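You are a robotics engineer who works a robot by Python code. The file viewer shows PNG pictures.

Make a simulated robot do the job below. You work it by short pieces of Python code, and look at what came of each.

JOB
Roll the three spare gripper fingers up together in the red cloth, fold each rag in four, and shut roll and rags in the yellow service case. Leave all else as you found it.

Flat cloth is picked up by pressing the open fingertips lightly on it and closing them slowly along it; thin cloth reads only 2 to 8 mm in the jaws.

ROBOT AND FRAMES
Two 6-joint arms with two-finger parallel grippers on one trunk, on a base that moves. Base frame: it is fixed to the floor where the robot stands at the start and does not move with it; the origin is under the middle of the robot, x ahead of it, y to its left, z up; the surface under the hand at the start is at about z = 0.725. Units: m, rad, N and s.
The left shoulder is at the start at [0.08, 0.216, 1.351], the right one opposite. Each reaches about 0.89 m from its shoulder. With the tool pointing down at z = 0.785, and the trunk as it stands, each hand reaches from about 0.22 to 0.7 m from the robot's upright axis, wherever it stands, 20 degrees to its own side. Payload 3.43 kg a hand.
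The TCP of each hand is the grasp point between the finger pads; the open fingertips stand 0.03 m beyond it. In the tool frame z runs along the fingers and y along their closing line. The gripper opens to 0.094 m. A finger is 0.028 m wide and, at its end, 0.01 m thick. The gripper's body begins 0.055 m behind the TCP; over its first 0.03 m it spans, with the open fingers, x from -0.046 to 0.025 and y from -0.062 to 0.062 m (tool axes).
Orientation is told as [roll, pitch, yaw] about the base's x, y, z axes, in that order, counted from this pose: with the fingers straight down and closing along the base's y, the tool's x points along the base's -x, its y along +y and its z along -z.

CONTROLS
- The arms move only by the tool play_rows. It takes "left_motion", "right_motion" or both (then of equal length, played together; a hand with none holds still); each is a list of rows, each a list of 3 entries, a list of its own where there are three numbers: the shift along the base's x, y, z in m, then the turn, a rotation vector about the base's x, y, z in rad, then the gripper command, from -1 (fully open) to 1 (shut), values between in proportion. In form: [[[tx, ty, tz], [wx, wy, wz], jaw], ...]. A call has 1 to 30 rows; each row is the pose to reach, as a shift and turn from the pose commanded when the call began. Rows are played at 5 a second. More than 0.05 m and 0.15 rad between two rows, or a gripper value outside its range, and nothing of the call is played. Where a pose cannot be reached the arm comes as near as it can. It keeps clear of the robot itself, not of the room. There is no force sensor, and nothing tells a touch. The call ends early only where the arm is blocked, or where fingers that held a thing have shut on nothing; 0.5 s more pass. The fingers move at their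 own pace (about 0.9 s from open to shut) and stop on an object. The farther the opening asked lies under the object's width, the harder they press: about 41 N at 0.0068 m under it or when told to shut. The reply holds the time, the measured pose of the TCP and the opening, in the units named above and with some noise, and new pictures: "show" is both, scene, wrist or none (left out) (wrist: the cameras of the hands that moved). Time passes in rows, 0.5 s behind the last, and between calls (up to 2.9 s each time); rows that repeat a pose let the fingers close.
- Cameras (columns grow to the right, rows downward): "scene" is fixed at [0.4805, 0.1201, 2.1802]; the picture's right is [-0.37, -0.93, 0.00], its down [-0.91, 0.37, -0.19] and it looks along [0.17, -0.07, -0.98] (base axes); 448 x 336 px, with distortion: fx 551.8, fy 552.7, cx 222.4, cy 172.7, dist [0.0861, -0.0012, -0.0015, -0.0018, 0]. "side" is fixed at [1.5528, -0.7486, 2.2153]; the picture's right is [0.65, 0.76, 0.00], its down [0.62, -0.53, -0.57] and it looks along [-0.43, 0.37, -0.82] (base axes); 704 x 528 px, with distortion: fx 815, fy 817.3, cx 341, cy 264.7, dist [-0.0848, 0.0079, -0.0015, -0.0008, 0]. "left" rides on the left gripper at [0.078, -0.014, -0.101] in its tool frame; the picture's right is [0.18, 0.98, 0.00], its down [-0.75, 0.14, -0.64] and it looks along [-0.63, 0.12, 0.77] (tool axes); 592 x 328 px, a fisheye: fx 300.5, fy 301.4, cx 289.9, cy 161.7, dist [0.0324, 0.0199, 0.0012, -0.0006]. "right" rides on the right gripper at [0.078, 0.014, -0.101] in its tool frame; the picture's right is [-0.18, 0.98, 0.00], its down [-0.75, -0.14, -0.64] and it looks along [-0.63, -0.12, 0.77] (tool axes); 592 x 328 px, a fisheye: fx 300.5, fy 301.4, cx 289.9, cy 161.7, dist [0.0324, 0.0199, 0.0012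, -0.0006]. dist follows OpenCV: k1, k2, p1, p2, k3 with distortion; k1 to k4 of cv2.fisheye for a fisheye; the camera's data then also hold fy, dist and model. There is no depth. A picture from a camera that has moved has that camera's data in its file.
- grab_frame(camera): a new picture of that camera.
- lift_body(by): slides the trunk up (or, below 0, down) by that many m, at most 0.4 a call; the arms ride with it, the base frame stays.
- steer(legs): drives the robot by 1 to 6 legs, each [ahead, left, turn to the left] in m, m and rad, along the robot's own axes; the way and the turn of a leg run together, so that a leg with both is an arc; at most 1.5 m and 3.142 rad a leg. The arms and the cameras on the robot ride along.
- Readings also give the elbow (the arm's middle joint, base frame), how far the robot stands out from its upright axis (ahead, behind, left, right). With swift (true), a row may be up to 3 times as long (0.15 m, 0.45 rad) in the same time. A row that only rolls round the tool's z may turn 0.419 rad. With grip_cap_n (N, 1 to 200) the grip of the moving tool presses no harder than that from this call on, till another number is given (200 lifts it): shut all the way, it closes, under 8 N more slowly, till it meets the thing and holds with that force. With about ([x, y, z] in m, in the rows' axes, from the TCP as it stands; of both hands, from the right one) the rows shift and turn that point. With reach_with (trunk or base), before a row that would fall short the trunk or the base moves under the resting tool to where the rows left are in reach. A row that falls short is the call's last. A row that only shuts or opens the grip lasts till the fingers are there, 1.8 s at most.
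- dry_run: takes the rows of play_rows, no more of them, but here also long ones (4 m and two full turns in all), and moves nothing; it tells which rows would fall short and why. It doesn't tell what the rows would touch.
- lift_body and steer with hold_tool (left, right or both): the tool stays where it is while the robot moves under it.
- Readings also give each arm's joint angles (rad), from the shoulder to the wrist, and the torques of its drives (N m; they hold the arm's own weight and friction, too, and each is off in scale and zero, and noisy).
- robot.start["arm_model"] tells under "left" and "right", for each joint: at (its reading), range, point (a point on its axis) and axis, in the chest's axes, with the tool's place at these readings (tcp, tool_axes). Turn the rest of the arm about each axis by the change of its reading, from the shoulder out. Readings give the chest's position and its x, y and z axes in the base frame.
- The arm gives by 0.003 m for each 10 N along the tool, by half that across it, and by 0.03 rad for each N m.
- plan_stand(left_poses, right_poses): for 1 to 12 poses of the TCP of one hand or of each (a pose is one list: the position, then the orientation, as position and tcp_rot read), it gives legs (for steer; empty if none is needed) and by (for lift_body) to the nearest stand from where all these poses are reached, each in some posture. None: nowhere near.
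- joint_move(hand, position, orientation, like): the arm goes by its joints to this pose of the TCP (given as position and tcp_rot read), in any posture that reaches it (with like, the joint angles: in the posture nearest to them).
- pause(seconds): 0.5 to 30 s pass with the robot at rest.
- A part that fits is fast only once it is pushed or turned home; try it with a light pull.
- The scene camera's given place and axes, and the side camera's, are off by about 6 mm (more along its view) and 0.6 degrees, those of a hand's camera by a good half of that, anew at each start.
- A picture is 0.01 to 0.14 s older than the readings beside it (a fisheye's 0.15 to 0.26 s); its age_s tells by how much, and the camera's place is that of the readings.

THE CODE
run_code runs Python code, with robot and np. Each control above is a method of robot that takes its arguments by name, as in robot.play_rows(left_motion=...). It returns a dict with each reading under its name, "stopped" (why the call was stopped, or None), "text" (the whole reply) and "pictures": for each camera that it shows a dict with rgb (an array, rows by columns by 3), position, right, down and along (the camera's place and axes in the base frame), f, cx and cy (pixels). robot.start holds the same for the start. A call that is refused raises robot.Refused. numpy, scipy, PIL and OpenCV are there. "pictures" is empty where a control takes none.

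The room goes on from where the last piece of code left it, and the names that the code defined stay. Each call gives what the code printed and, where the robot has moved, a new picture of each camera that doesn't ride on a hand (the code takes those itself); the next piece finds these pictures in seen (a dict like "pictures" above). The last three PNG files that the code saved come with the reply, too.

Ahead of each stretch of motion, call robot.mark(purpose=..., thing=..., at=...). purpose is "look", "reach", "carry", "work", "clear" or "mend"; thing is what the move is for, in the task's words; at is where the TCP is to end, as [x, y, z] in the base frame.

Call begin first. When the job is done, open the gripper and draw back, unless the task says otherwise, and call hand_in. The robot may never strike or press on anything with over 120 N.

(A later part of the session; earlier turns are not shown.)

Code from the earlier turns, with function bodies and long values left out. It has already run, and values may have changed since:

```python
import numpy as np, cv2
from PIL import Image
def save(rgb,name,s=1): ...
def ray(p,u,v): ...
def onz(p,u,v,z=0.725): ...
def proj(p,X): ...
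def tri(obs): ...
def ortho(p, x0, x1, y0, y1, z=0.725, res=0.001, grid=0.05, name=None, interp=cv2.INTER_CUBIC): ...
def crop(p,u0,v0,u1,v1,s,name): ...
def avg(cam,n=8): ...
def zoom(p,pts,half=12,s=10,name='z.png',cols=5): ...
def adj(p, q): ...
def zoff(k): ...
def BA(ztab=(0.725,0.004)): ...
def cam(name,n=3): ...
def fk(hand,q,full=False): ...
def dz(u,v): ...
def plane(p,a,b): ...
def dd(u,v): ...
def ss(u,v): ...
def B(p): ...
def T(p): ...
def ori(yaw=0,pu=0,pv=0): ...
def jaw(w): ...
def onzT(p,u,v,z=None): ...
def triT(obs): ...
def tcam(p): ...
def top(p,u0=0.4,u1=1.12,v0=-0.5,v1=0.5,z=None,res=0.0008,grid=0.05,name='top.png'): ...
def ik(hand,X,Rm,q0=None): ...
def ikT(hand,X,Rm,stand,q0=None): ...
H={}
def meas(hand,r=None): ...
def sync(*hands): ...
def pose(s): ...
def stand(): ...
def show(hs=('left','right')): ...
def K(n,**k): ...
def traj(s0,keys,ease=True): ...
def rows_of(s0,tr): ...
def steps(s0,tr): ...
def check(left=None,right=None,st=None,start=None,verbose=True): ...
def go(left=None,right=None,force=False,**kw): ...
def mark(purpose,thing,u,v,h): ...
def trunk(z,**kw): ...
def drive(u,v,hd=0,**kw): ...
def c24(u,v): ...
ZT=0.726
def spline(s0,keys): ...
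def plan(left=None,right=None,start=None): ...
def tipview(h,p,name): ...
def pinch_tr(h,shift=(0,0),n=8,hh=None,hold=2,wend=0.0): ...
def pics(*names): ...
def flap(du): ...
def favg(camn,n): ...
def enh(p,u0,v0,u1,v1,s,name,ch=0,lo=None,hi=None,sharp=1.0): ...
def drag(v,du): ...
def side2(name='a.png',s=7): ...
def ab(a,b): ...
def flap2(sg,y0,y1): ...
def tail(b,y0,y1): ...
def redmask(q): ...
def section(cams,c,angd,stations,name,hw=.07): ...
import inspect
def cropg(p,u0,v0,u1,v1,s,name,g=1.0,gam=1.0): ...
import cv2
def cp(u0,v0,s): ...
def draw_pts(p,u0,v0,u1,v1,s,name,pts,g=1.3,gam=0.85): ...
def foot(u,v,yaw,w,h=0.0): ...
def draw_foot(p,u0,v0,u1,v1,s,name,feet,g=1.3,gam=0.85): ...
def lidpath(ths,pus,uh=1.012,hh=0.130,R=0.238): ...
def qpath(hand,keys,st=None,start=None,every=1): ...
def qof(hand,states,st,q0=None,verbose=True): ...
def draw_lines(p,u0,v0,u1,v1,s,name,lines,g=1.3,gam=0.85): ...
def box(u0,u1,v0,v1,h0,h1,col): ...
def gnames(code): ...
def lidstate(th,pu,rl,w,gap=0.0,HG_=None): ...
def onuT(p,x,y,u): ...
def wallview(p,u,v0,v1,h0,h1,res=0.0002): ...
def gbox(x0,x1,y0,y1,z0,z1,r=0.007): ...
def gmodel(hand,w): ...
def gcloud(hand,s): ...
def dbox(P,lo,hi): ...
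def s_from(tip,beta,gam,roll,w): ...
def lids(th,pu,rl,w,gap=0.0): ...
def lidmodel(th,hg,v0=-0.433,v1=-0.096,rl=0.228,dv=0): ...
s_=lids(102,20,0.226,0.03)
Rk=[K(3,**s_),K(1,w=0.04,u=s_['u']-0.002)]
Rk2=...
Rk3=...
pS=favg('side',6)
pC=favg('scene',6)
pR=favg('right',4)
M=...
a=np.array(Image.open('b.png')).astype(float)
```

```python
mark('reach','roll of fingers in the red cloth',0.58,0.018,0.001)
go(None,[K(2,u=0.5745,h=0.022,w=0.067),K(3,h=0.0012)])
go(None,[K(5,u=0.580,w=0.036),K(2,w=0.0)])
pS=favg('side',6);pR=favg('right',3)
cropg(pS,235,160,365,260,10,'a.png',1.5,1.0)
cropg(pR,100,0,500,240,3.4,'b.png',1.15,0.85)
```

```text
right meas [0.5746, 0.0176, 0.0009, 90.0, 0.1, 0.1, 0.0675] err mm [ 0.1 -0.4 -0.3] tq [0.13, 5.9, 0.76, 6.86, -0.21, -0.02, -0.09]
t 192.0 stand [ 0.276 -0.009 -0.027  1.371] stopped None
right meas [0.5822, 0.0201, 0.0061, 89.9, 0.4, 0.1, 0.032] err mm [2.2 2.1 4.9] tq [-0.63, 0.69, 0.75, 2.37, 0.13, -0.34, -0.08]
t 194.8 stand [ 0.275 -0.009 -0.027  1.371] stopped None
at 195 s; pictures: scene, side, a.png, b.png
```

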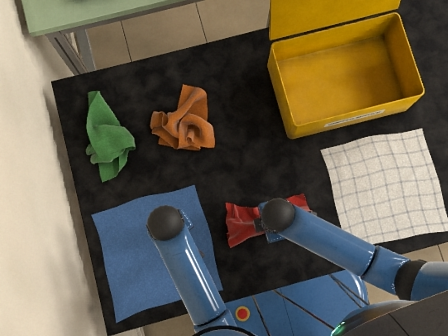

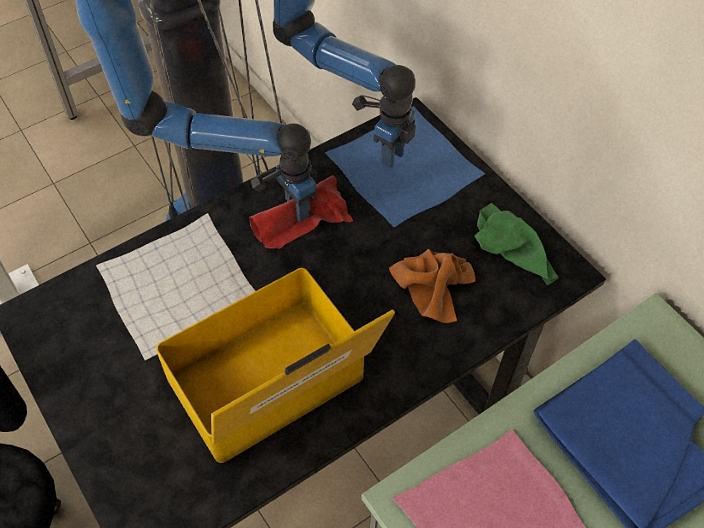

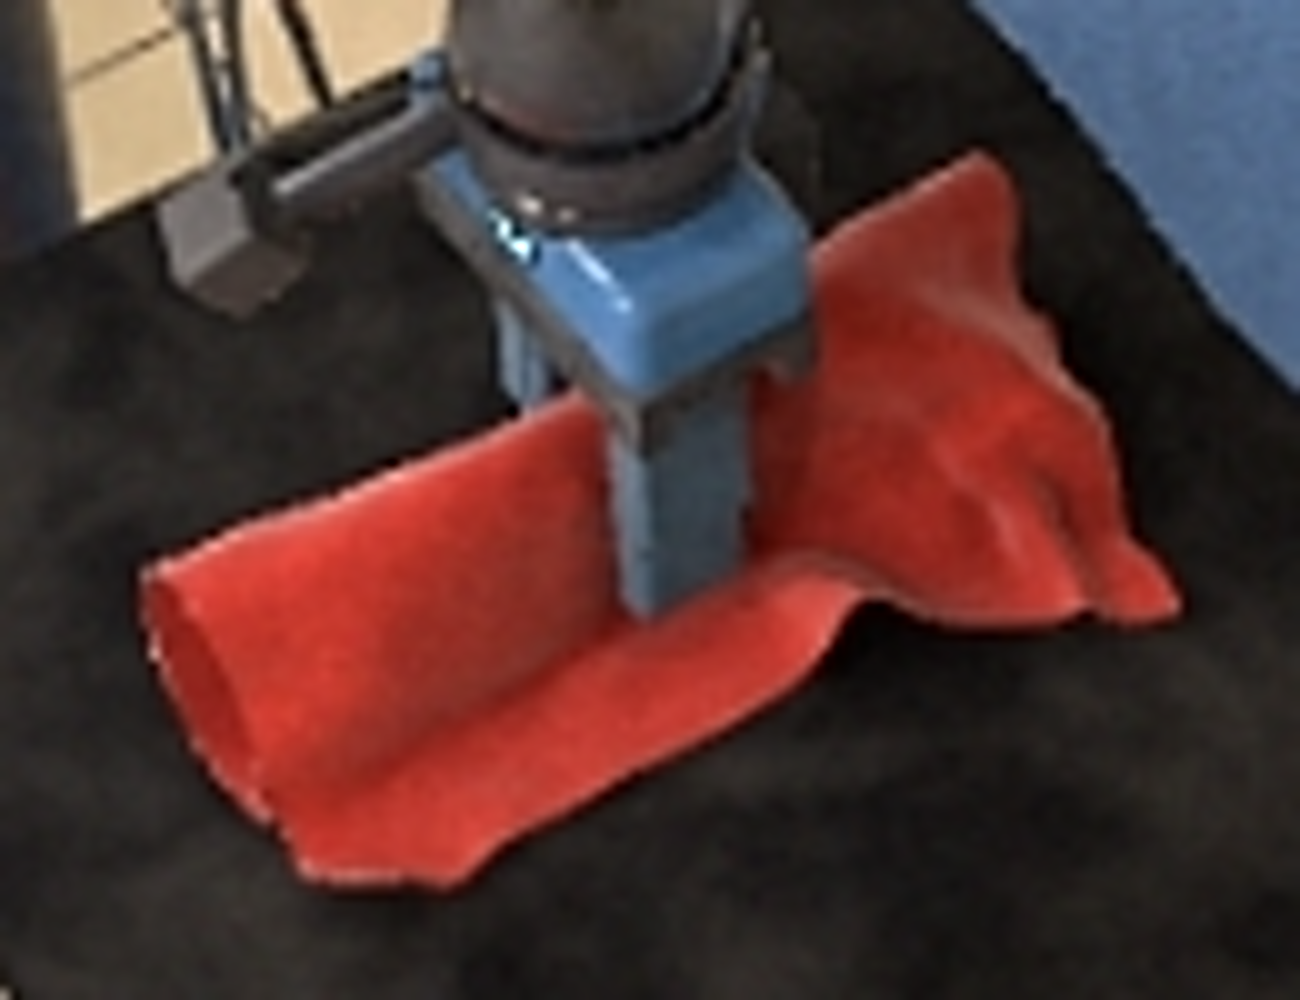

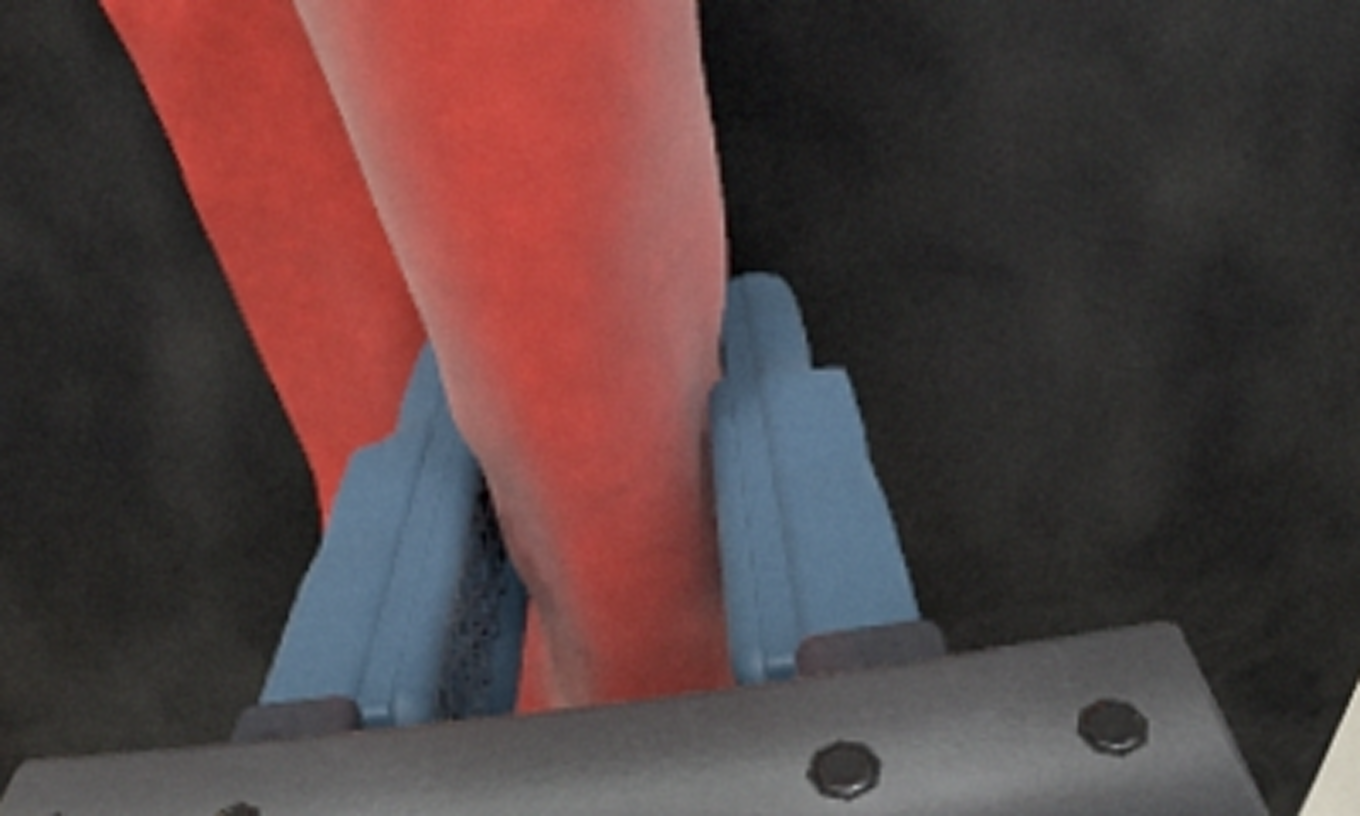

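```python
mark('carry','roll of fingers in the red cloth',0.968,-0.265,0.015)
go(None,[K(3,u=0.583,v=0.016,h=0.036)])
pS=favg('side',6);pR=favg('right',3);pL=favg('left',3)
show(('right',))
cropg(pS,235,150,365,250,10,'a.png',1.5,1.0)
cropg(pR,100,0,500,240,3.4,'b.png',1.15,0.85)
cropg(pL,0,0,592,328,2.4,'c.png',1.5,0.85)
```

```text
right meas [0.5828, 0.0156, 0.0356, 90.0, -0.0, 0.0, 0.0272] err mm [-0.2 -0.4 -0.4] tq [-0.03, 7.44, 0.63, 7.41, -0.21, -0.03, -0.07]
t 196.1 stand [ 0.276 -0.009 -0.027  1.371] stopped None
right meas [0.5828, 0.0156, 0.0356, 90.0, -0.0, 0.0, 0.0272] err mm [-0.2 -0.4 -0.4] tq [-0.03, 7.44, 0.63, 7.41, -0.21, -0.03, -0.07]
t 196.1 stand [ 0.276 -0.009 -0.027  1.371] stopped None
at 197 s; pictures: scene, side, a.png, b.png, c.png
```

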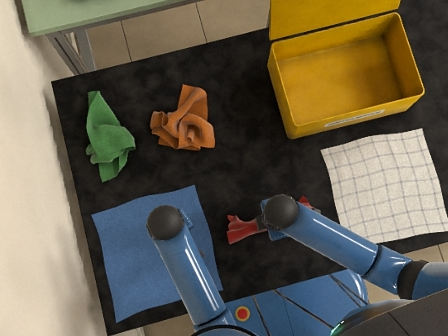

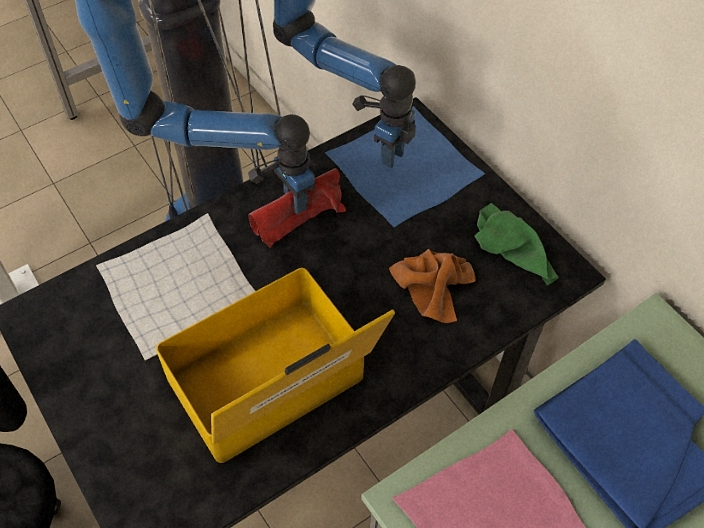

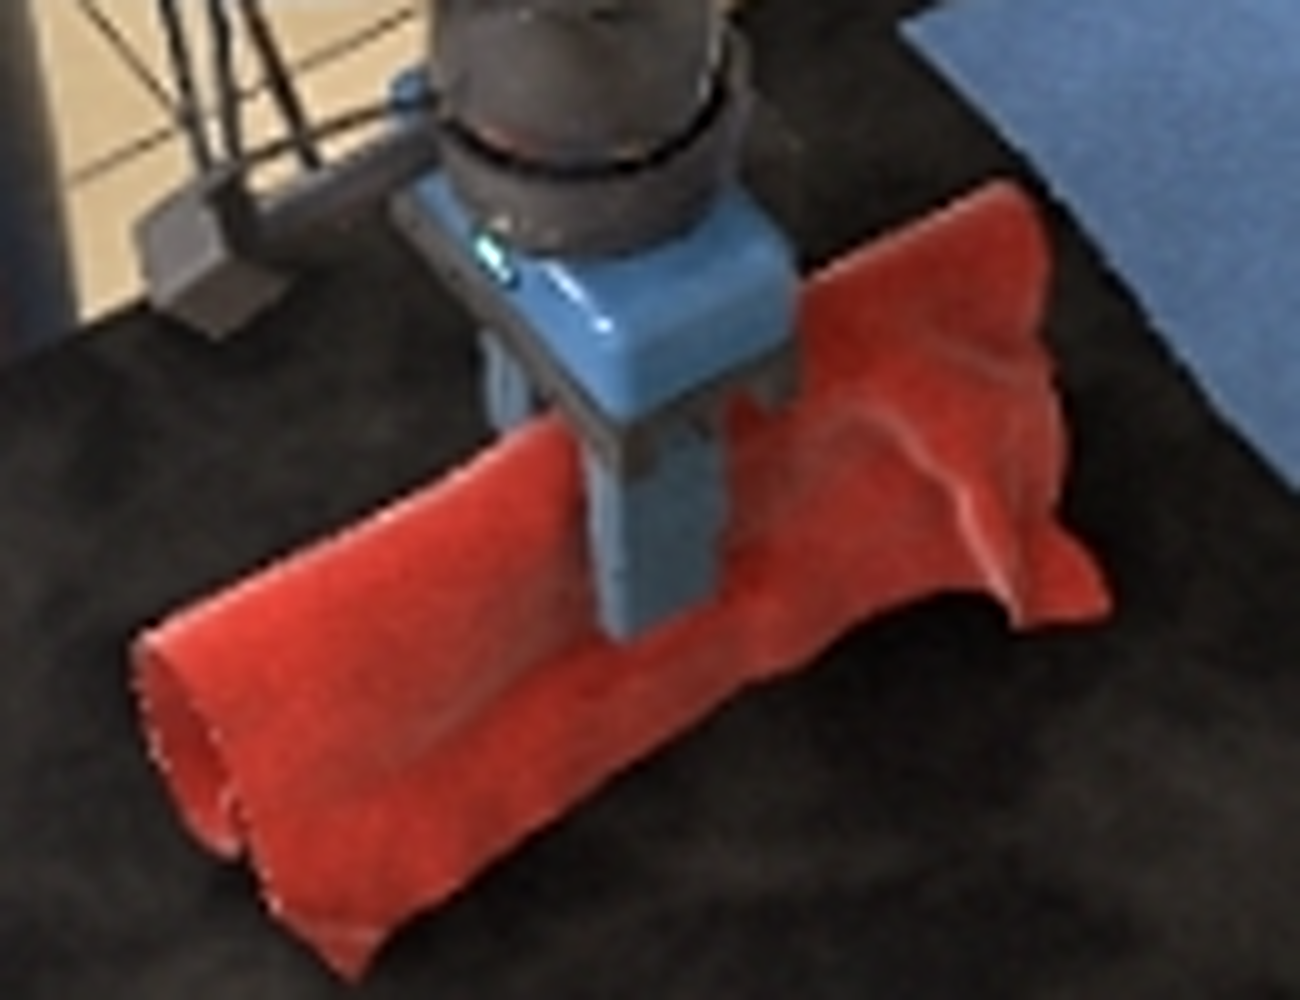

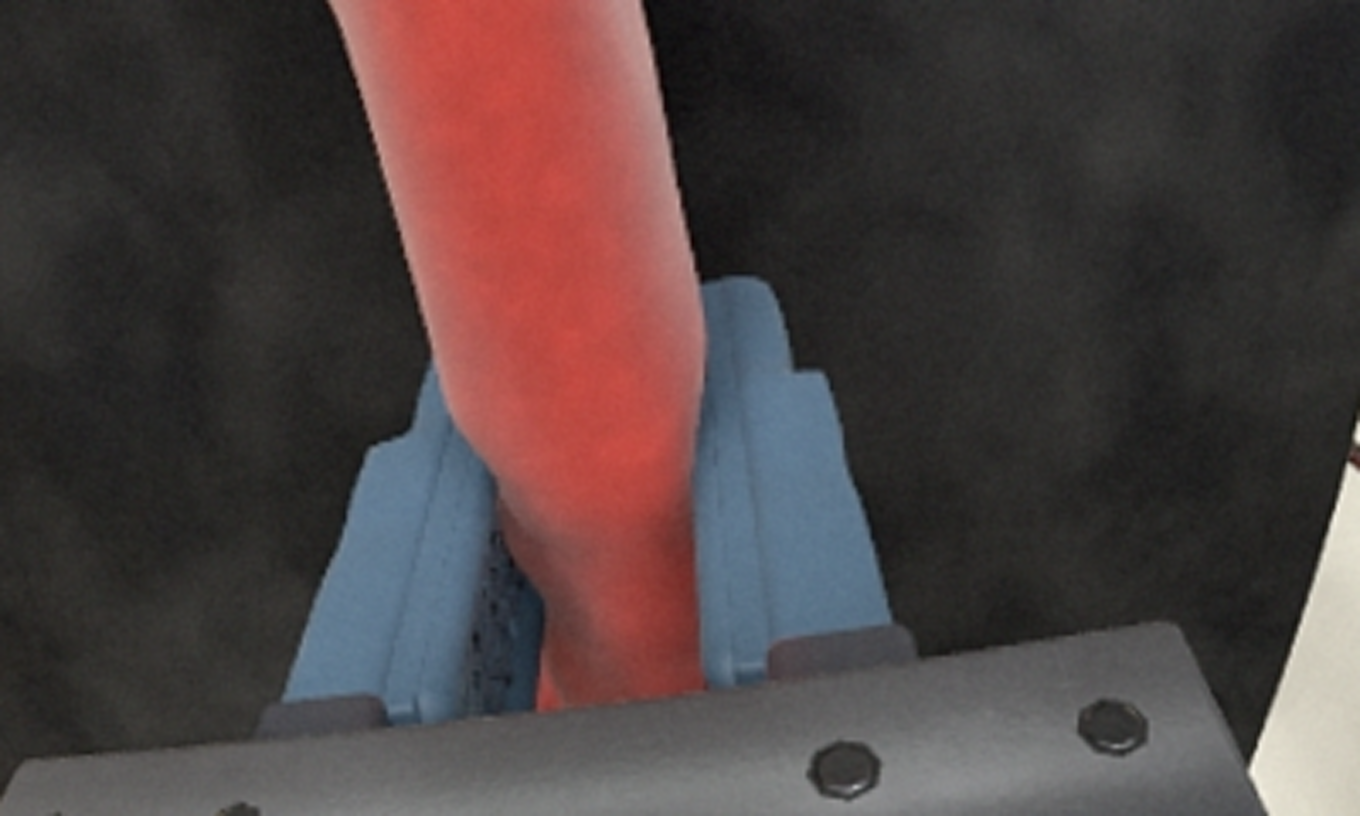

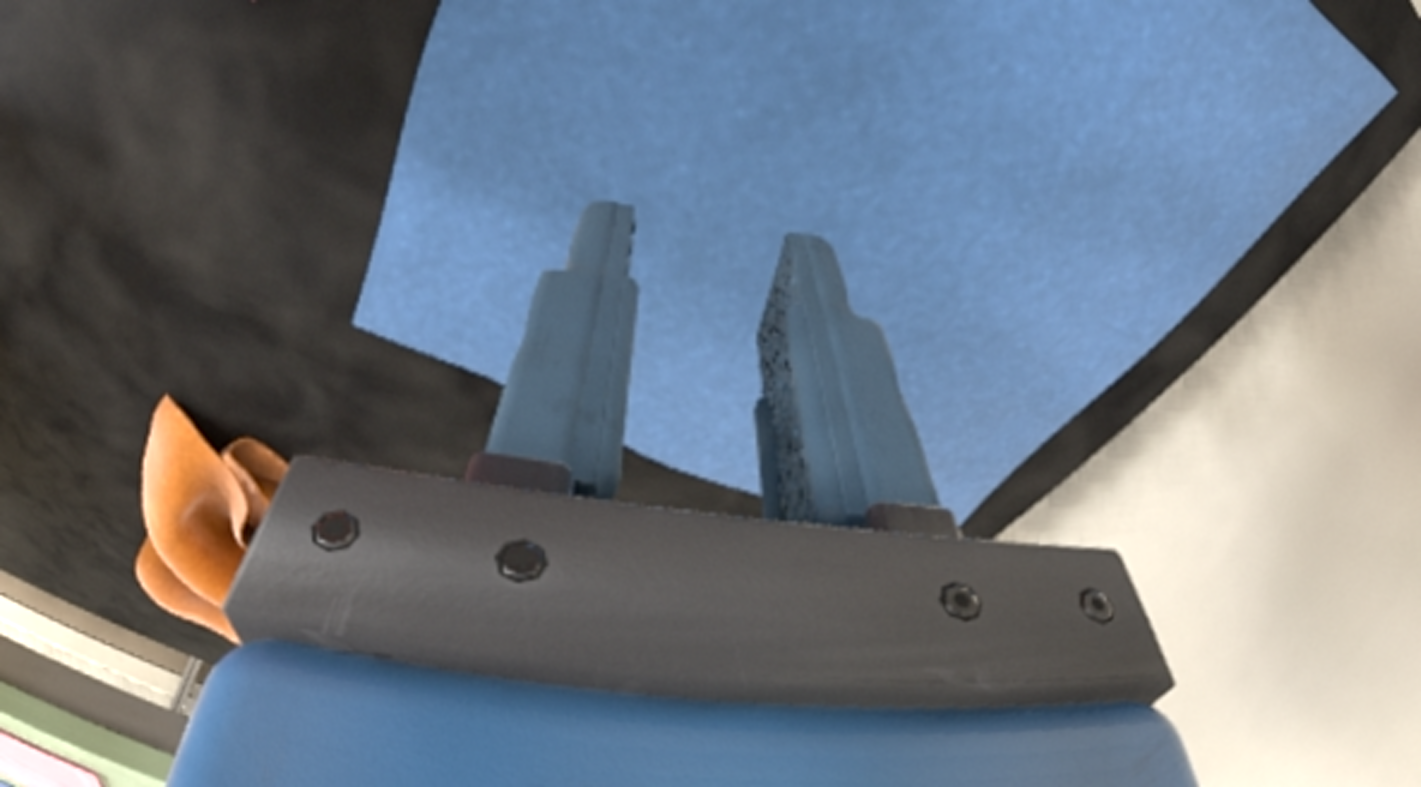

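```python
r=robot.grab_frame(camera='right');print(r.keys());print(r['text'][:600])
pR2=favg('right',3);pS2=favg('side',8)
print(np.abs(pR2['f32']-pR['f32'])[:200,200:330].mean())
cropg(pS2,235,150,365,260,10,'a.png',1.5,1.0)
d=np.abs(pR2['f32']-pR['f32']).mean(2);cv2.imwrite('b.png',cv2.resize(np.clip(d*6,0,255).astype(np.uint8),None,fx=2,fy=2))
```

```text
dict_keys(['stopped', 'text', 'taken', 'pictures'])
taken
1.8783802
at 197 s; pictures: a.png, b.png
```

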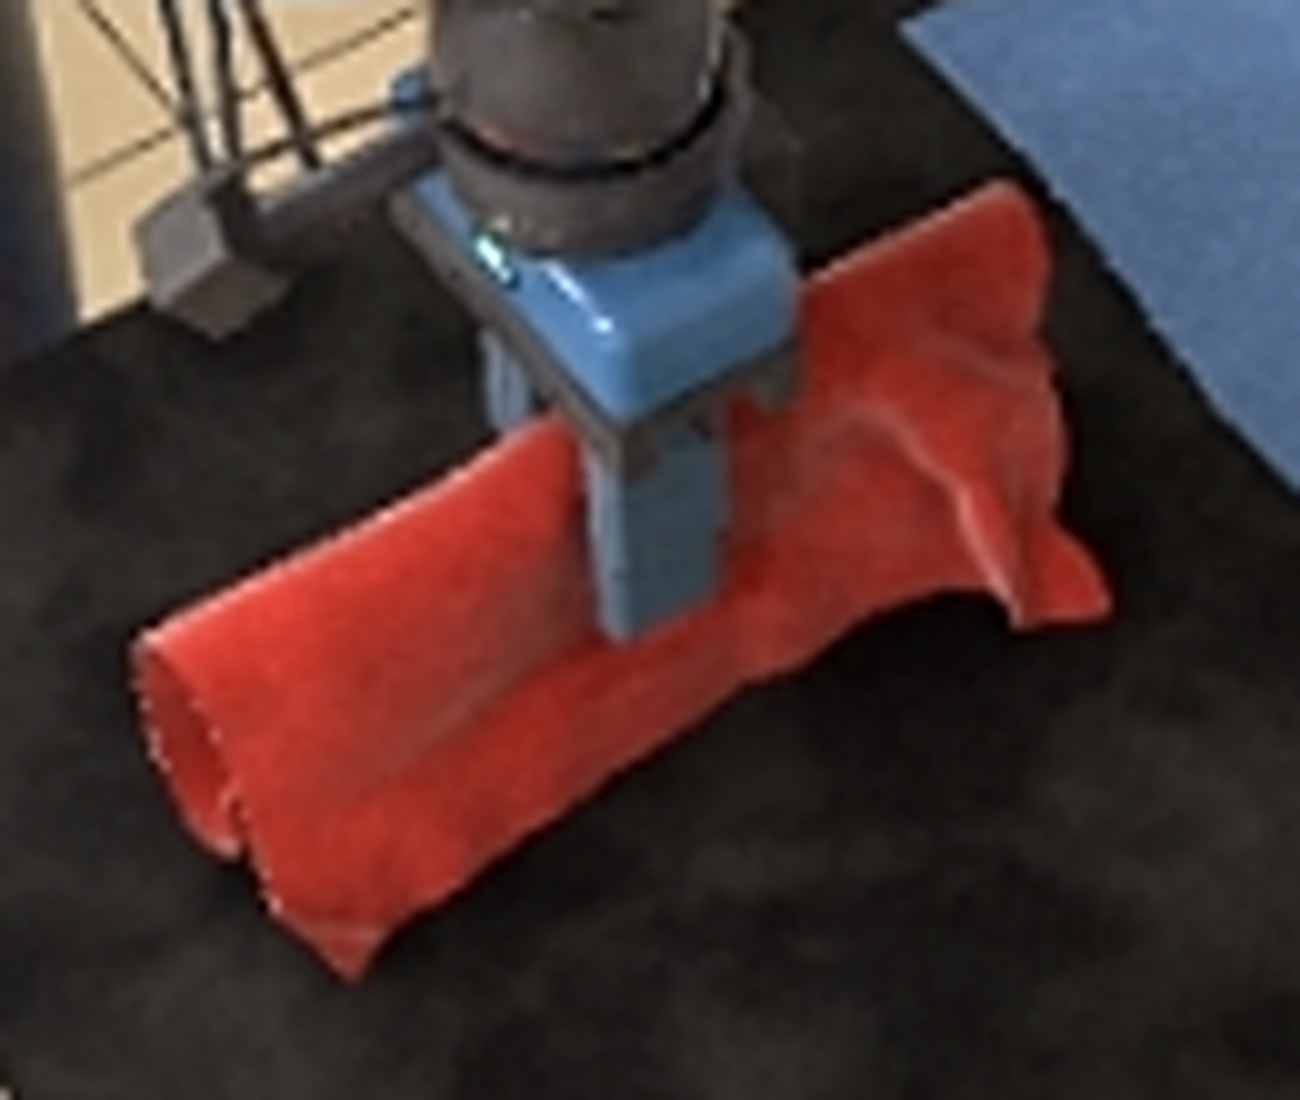

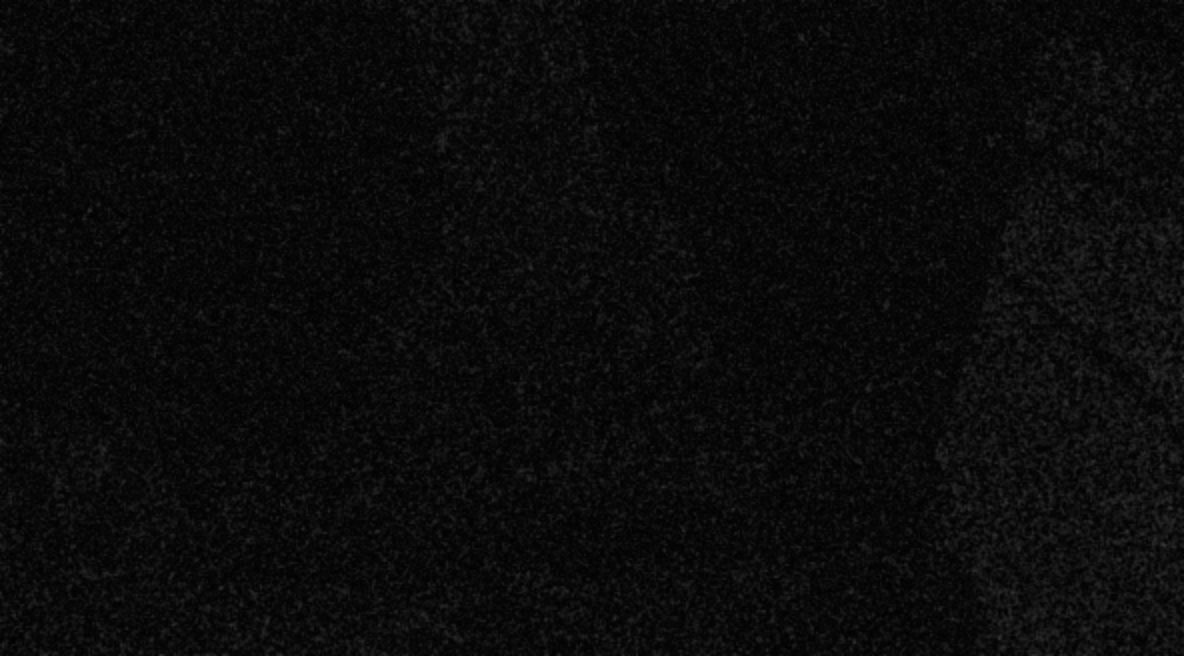

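```python
Rk3=[K(2,u=0.595,v=0.0,h=0.10,pu=5),K(2,u=0.64,v=-0.06,h=0.165,pu=13),K(4,u=0.735,v=-0.185,h=0.21,pu=19),K(3,u=0.84,v=-0.264,h=0.205),K(3,u=0.872,v=-0.266,h=0.11,pu=16),K(2,u=0.882,h=0.052,pu=15),K(2,u=0.91,h=0.037,pu=16),K(3,u=0.955,h=0.026,pu=18)]
print(check(None,Rk3))
tr,_=plan(None,Rk3)
def case_clear(P):
    walls=[((0.787,-0.435,0),(0.794,-0.097,0.132)),((1.009,-0.435,0),(1.017,-0.097,0.132)),((0.787,-0.435,0),(1.017,-0.428,0.132)),((0.787,-0.104,0),(1.017,-0.097,0.132))]
    d=min(dbox(P,a,b).min() for a,b in walls)
    t=np.radians(106);en=np.array([np.sin(t),np.cos(t)]);er=np.array([-np.cos(t),np.sin(t)]);q=P[:,[0,2]]-[1.019,0.131]
    L=np.c_[q@er,P[:,1],q@en]
    return min(d,dbox(L,(0,-0.435,-0.003),(0.255,-0.097,0.008)).min())
for s in tr['right'][8:]:
    s=s.copy();s[6]=0.028;P=np.vstack(gcloud('right',s));print(np.round(s[:5],3).tolist(),'%.3f'%case_clear(P))
```

```text
right rows 23 step 0.049 0.070 unreach [] 0.0 elbowq 0.75..2.27 wristq -1.86 roll -1.66..-0.77 elbow zmin 1.01 vmax -0.22
True
[0.742, -0.191, 0.21, 90.0, 19.0] 0.088
[0.777, -0.222, 0.209, 90.0, 19.0] 0.076
[0.813, -0.25, 0.208, 90.0, 19.0] 0.068
[0.839, -0.264, 0.205, 90.0, 19.0] 0.069
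[0.852, -0.265, 0.19, 90.0, 18.507] 0.061
[0.862, -0.266, 0.156, 90.0, 17.361] 0.047
[0.87, -0.266, 0.12, 90.0, 16.247] 0.038
[0.875, -0.266, 0.09, 90.0, 15.586] 0.026
[0.879, -0.266, 0.061, 90.0, 15.087] 0.010
[0.886, -0.266, 0.047, 90.0, 15.079] 0.013
[0.9, -0.266, 0.041, 90.0, 15.583] 0.023
[0.914, -0.266, 0.036, 90.0, 16.16] 0.036
[0.93, -0.266, 0.031, 90.0, 16.851] 0.049
[0.945, -0.266, 0.028, 90.0, 17.549] 0.038
[0.955, -0.266, 0.026, 90.0, 18.0] 0.029
at 197 s; pictures: none, as the robot has not moved
```

```python
Rk3=[K(2,u=0.595,v=0.0,h=0.10,pu=5),K(2,u=0.64,v=-0.06,h=0.165,pu=13),K(4,u=0.735,v=-0.185,h=0.21,pu=19),K(3,u=0.845,v=-0.264,h=0.205),K(3,u=0.877,v=-0.266,h=0.11,pu=14),K(2,u=0.887,h=0.052,pu=12),K(2,u=0.914,h=0.037,pu=14),K(3,u=0.956,h=0.026,pu=18)]
print(check(None,Rk3))
go(None,Rk3)
pS=favg('side',6);pR=favg('right',3);pC=favg('scene',6)
cropg(pS,150,260,400,470,5.5,'a.png',1.3,0.9)
cropg(pR,0,0,592,328,2.4,'b.png',1.15,0.85)
cropg(pC,255,0,448,150,7,'c.png',1.2,0.85)
```

```text
right rows 23 step 0.049 0.070 unreach [] 0.0 elbowq 0.74..2.27 wristq -1.86 roll -1.66..-0.77 elbow zmin 1.01 vmax -0.22
True
right meas [0.9564, -0.2656, 0.0251, 89.8, 17.9, -0.3, 0.0272] err mm [ 0.4  0.4 -0.9] tq [-0.01, 18.06, 0.69, 7.64, -0.22, 0.69, -0.09]
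t 201.5 stand [ 0.276 -0.009 -0.027  1.371] stopped None
at 202 s; pictures: scene, side, a.png, b.png, c.png
```

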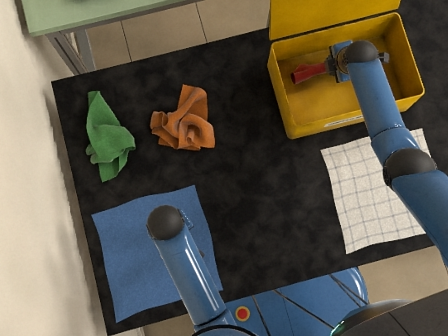

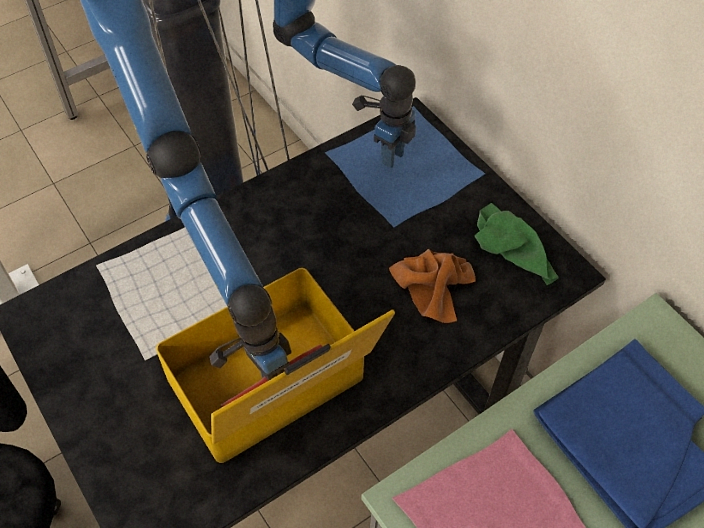

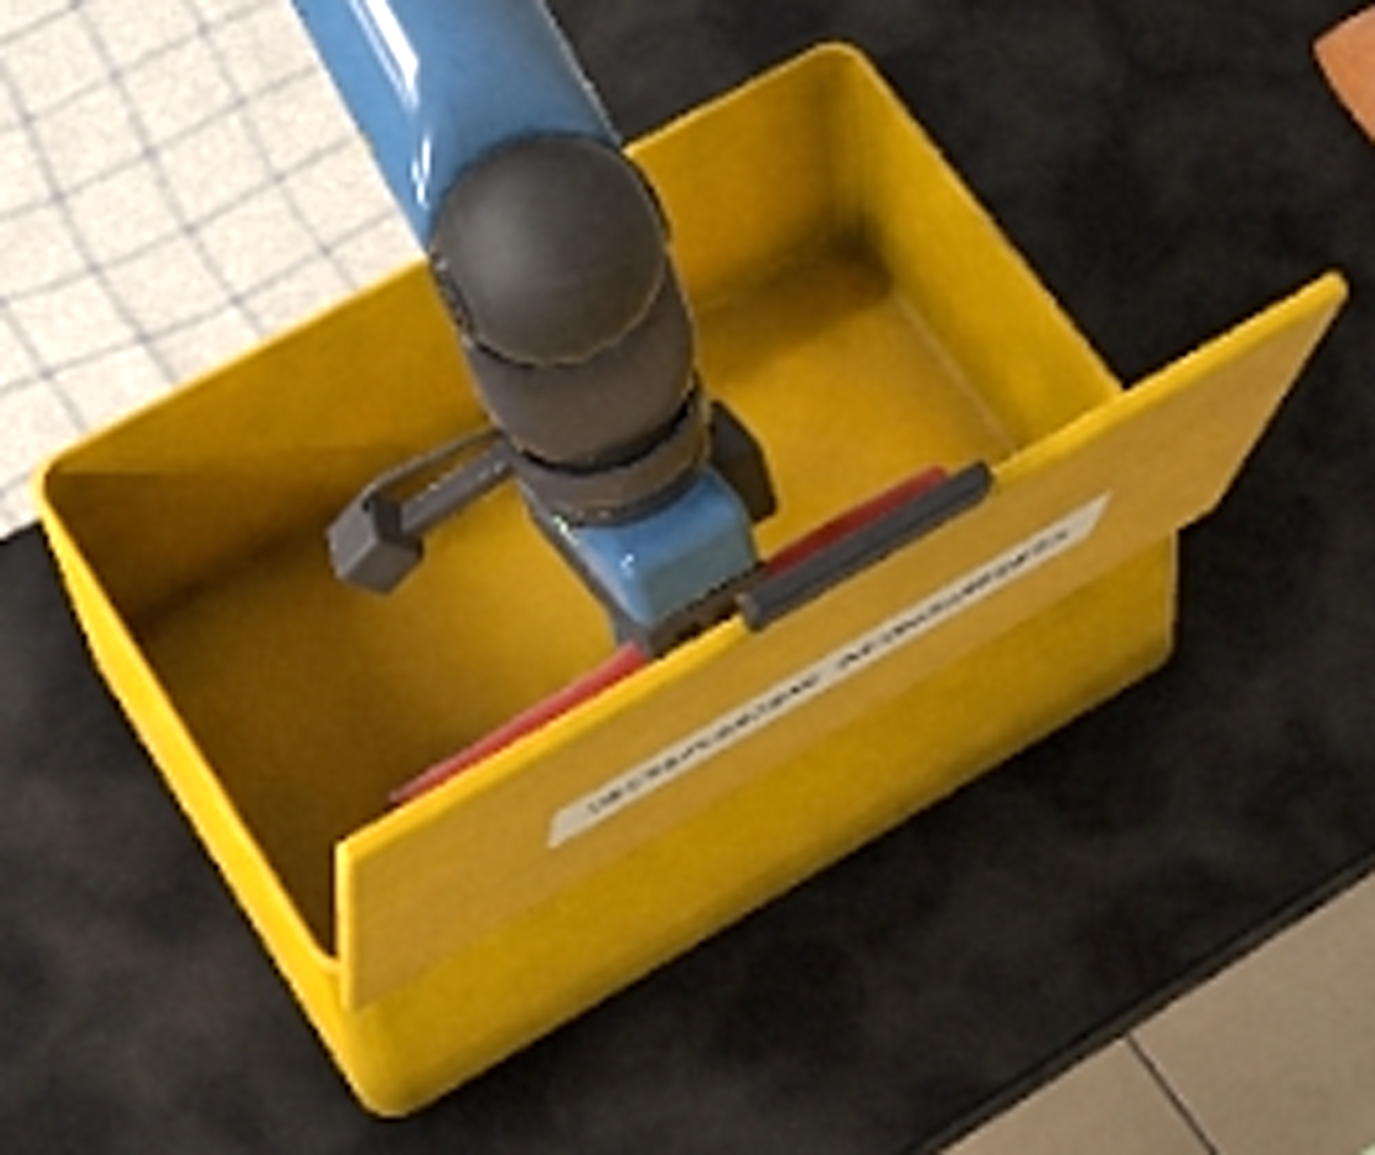

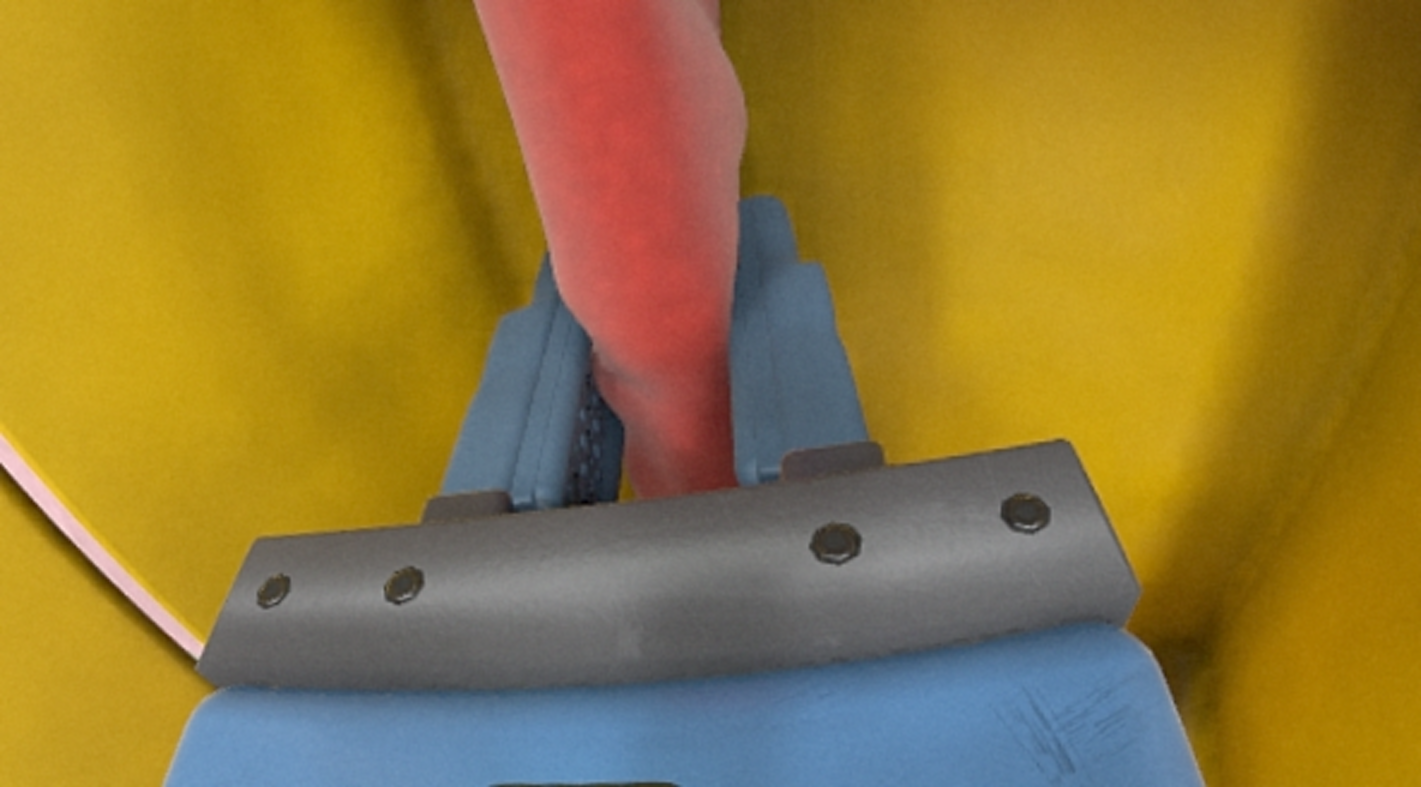

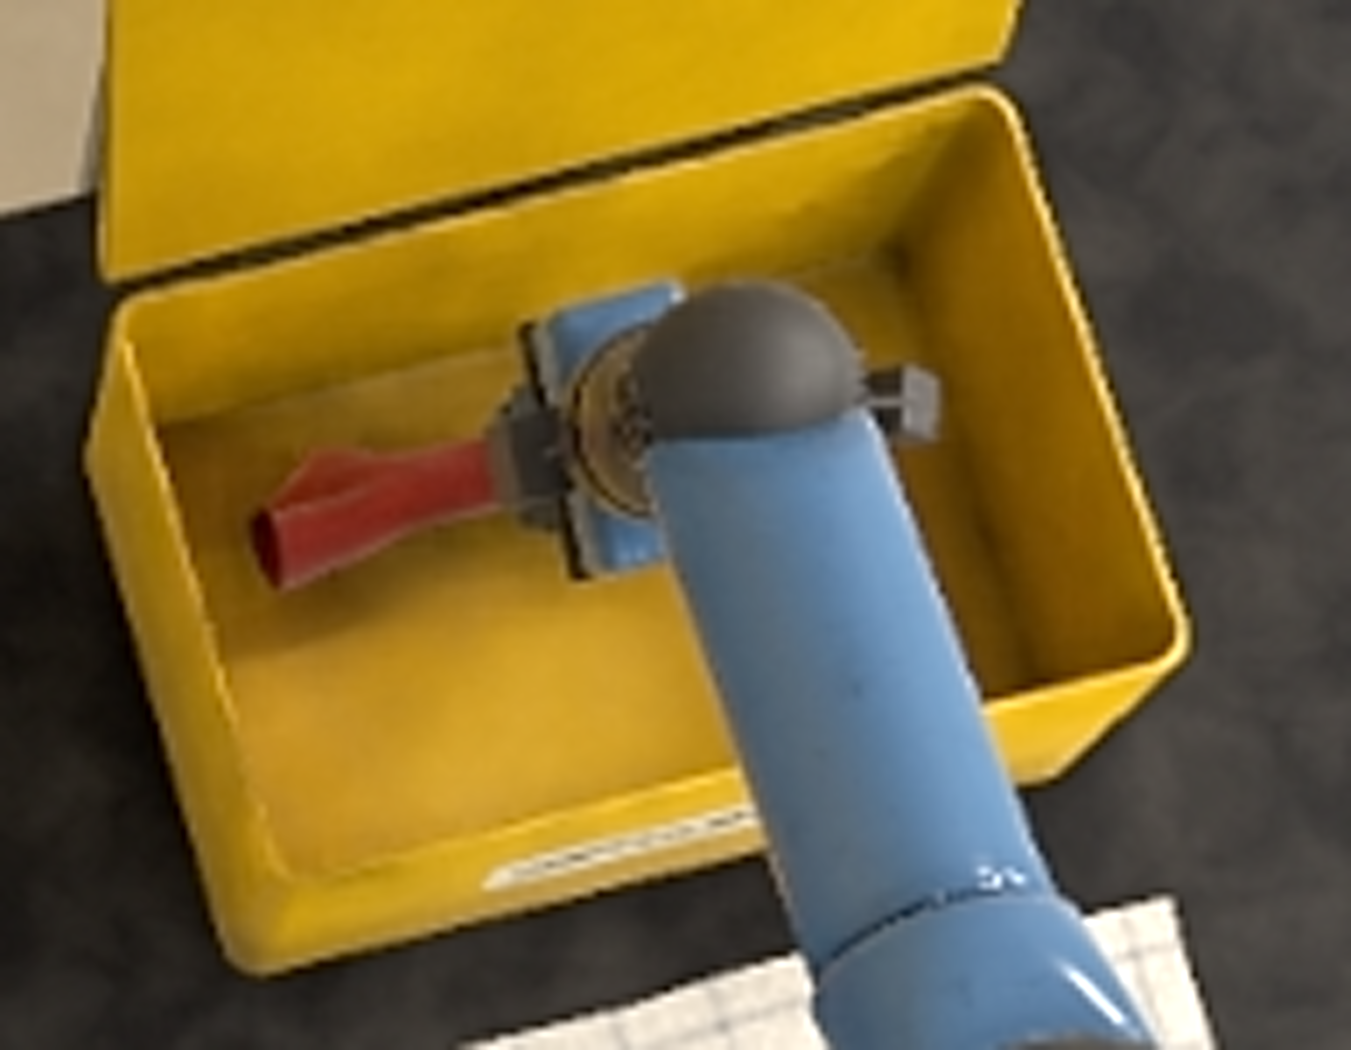

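```python
Rk=[K(3,u=0.976,h=0.0175,pu=18.5)]
print(check(None,Rk))
go(None,Rk)
pR=favg('right',3)
M=[([(1.009,-0.43,0.004),(1.009,-0.1,0.004)],'lime'),([(1.009,-0.43,0.131),(1.009,-0.1,0.131)],'cyan')]
draw_lines(pR,0,0,450,260,3,'a.png',M,1.3,0.8)
```

```text
right rows 3 step 0.009 0.004 unreach [] 0.0 elbowq 0.43..0.67 wristq -0.97 roll -1.67..-1.66 elbow zmin 1.10 vmax -0.24
True
right meas [0.9759, -0.2659, 0.0171, 90.3, 18.5, 0.1, 0.0272] err mm [-0.1  0.1 -0.4] tq [0.23, 19.09, 0.8, 7.09, -0.11, 0.58, -0.12]
t 202.8 stand [ 0.276 -0.009 -0.027  1.371] stopped None
at 203 s; pictures: scene, side, a.png
```

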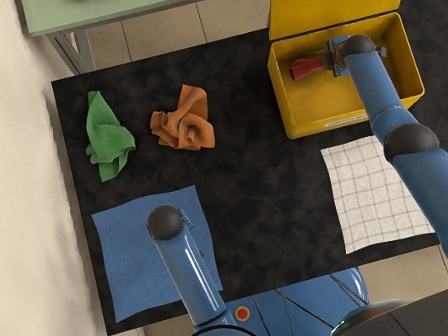

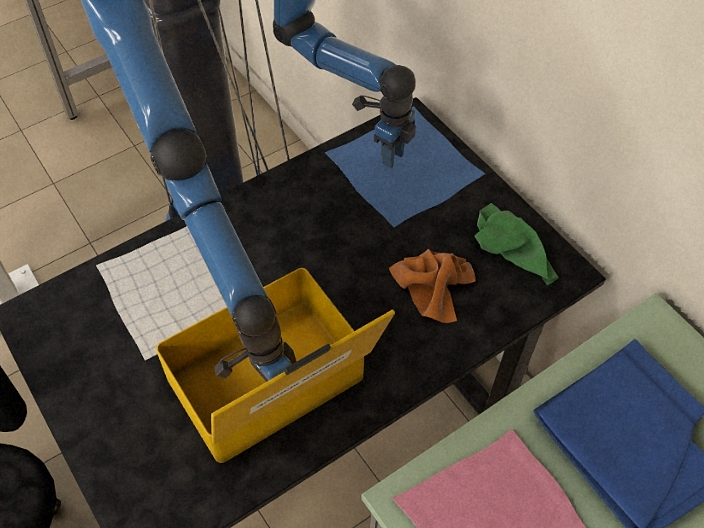

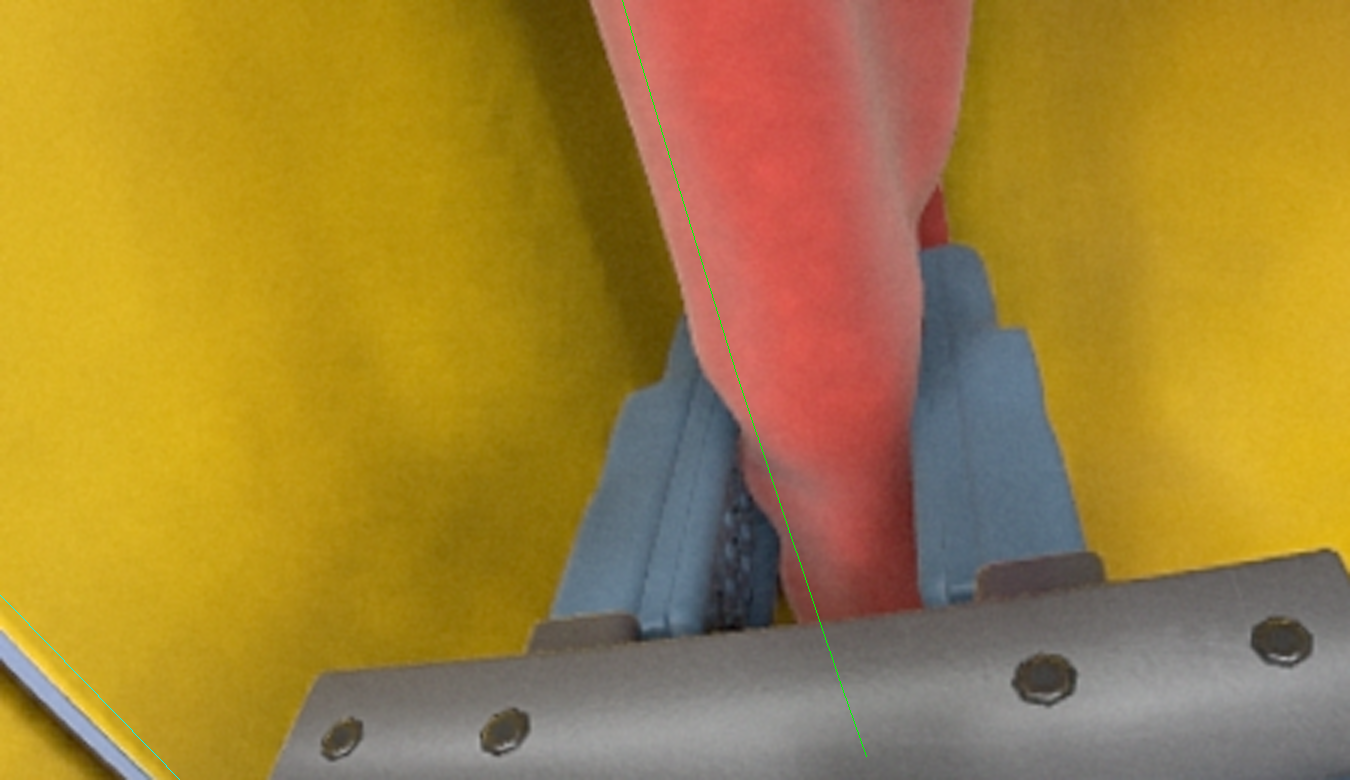

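```python
def contour_T(p,mask,z=ZT):
    cs,_=cv2.findContours(mask.astype(np.uint8),cv2.RETR_EXTERNAL,cv2.CHAIN_APPROX_NONE);c=max(cs,key=cv2.contourArea)[:,0,:]
    return np.array([onzT(p,x,y,z) for x,y in c])
top(pS2,0.41,0.78,-0.49,-0.11,z=ZT,res=0.0003,grid=0.02,name='a.png')
```

```text
at 203 s; pictures: a.png
```

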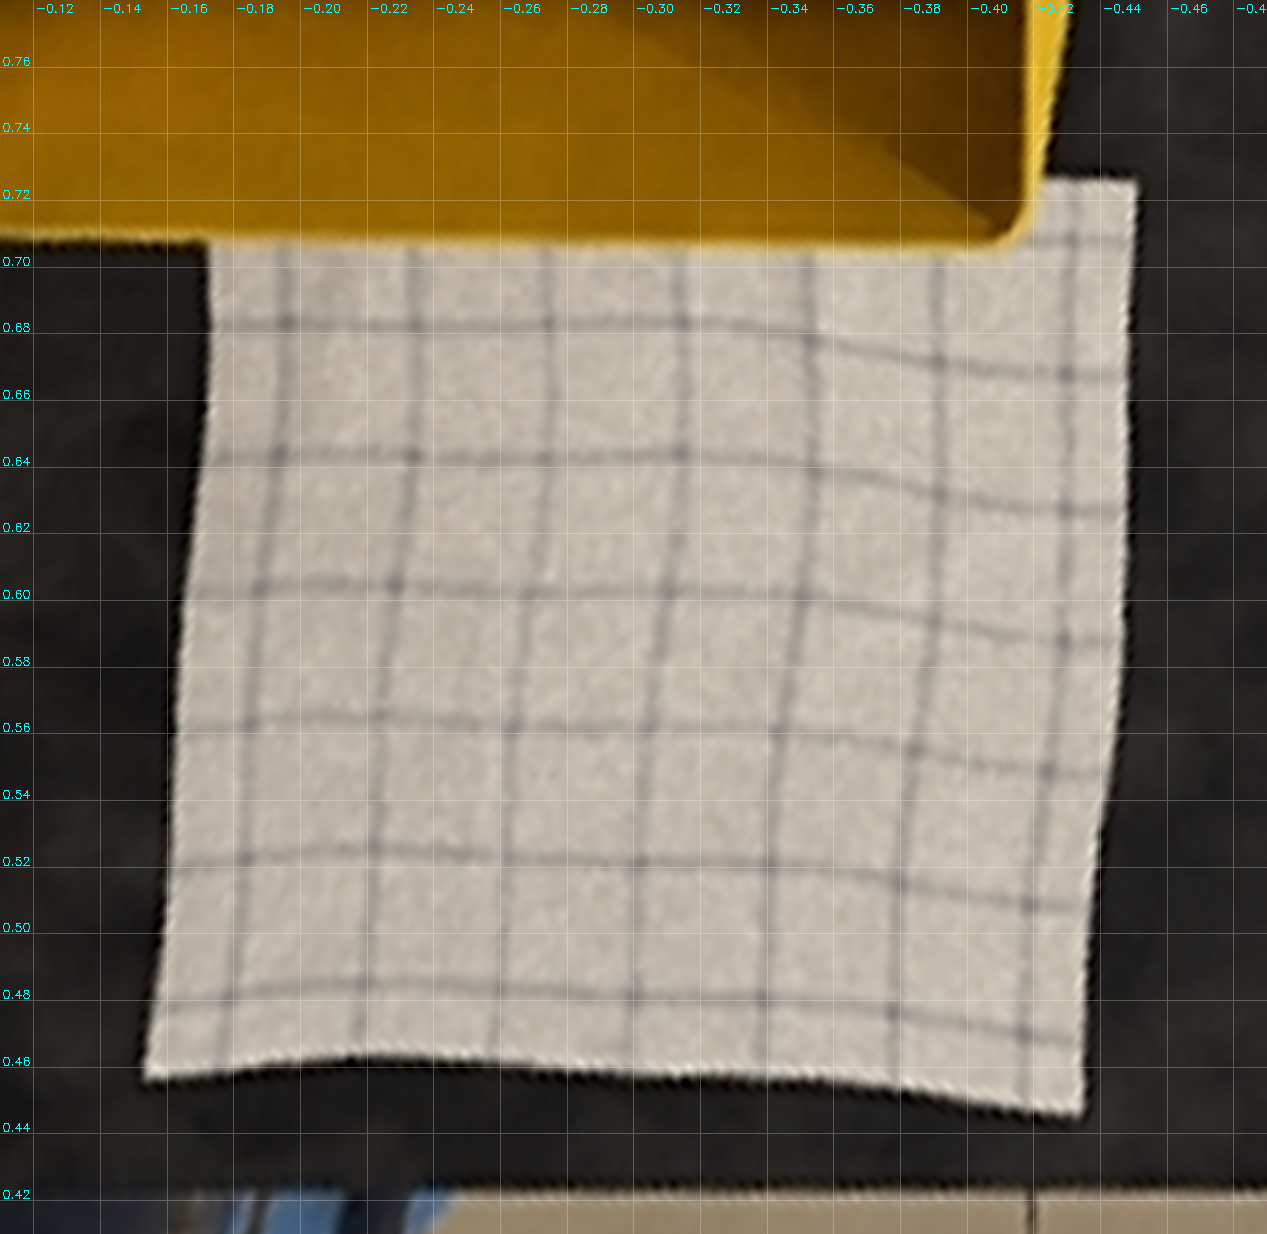

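```python
mark('clear','roll of fingers in the red cloth',0.96,-0.266,0.09)
go(None,[K(1,h=0.0148)])
H['right'][6]=0.024
go(None,[K(4,u=0.9735,w=0.042,h=0.0145),K(3,u=0.97,h=0.075,pu=17)])
pR=favg('right',3);cropg(pR,0,0,592,328,2.4,'a.png',1.15,0.85)
Rk=[K(3,u=0.925,v=-0.275,h=0.17,pu=17),K(3,u=0.80,v=-0.32,h=0.185,pu=17,w=0.032),K(3,u=0.68,v=-0.385,h=0.125,pu=8,yaw=88),K(4,u=0.588,v=-0.427,h=0.035,pu=0,yaw=87,w=0.03)]
Lk=[K(4,u=0.62,v=0.12,h=0.08,yaw=-15),K(5,u=0.61,v=-0.08,h=0.07,yaw=-62),K(4,u=0.6025,v=-0.187,h=0.035,yaw=-93,w=0.03)]
print(check(Lk,Rk))
```

```text
right meas [0.9762, -0.266, 0.0147, 90.3, 18.5, 0.1, 0.0272] err mm [ 0.2  0.  -0.1] tq [0.11, 19.28, 0.69, 6.4, -0.14, 0.67, -0.12]
t 203.3 stand [ 0.276 -0.009 -0.027  1.371] stopped None
right meas [0.9707, -0.2657, 0.075, 89.9, 17.0, -0.0, 0.0423] err mm [0.7 0.3 0. ] tq [0.29, 16.52, 0.7, 6.41, -0.14, 0.23, -0.14]
t 206.0 stand [ 0.276 -0.009 -0.027  1.371] stopped None
left rows 16 step 0.035 0.140 unreach [] 0.0 elbowq 1.24..2.03 wristq -1.79 roll -0.61..0.13 elbow zmin 1.01 vmax 0.22
right rows 16 step 0.043 0.057 unreach [] 0.0 elbowq 1.04..1.99 wristq -1.82 roll -2.24..-1.66 elbow zmin 1.01 vmax -0.22
True
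at 206 s; pictures: scene, side, a.png
```

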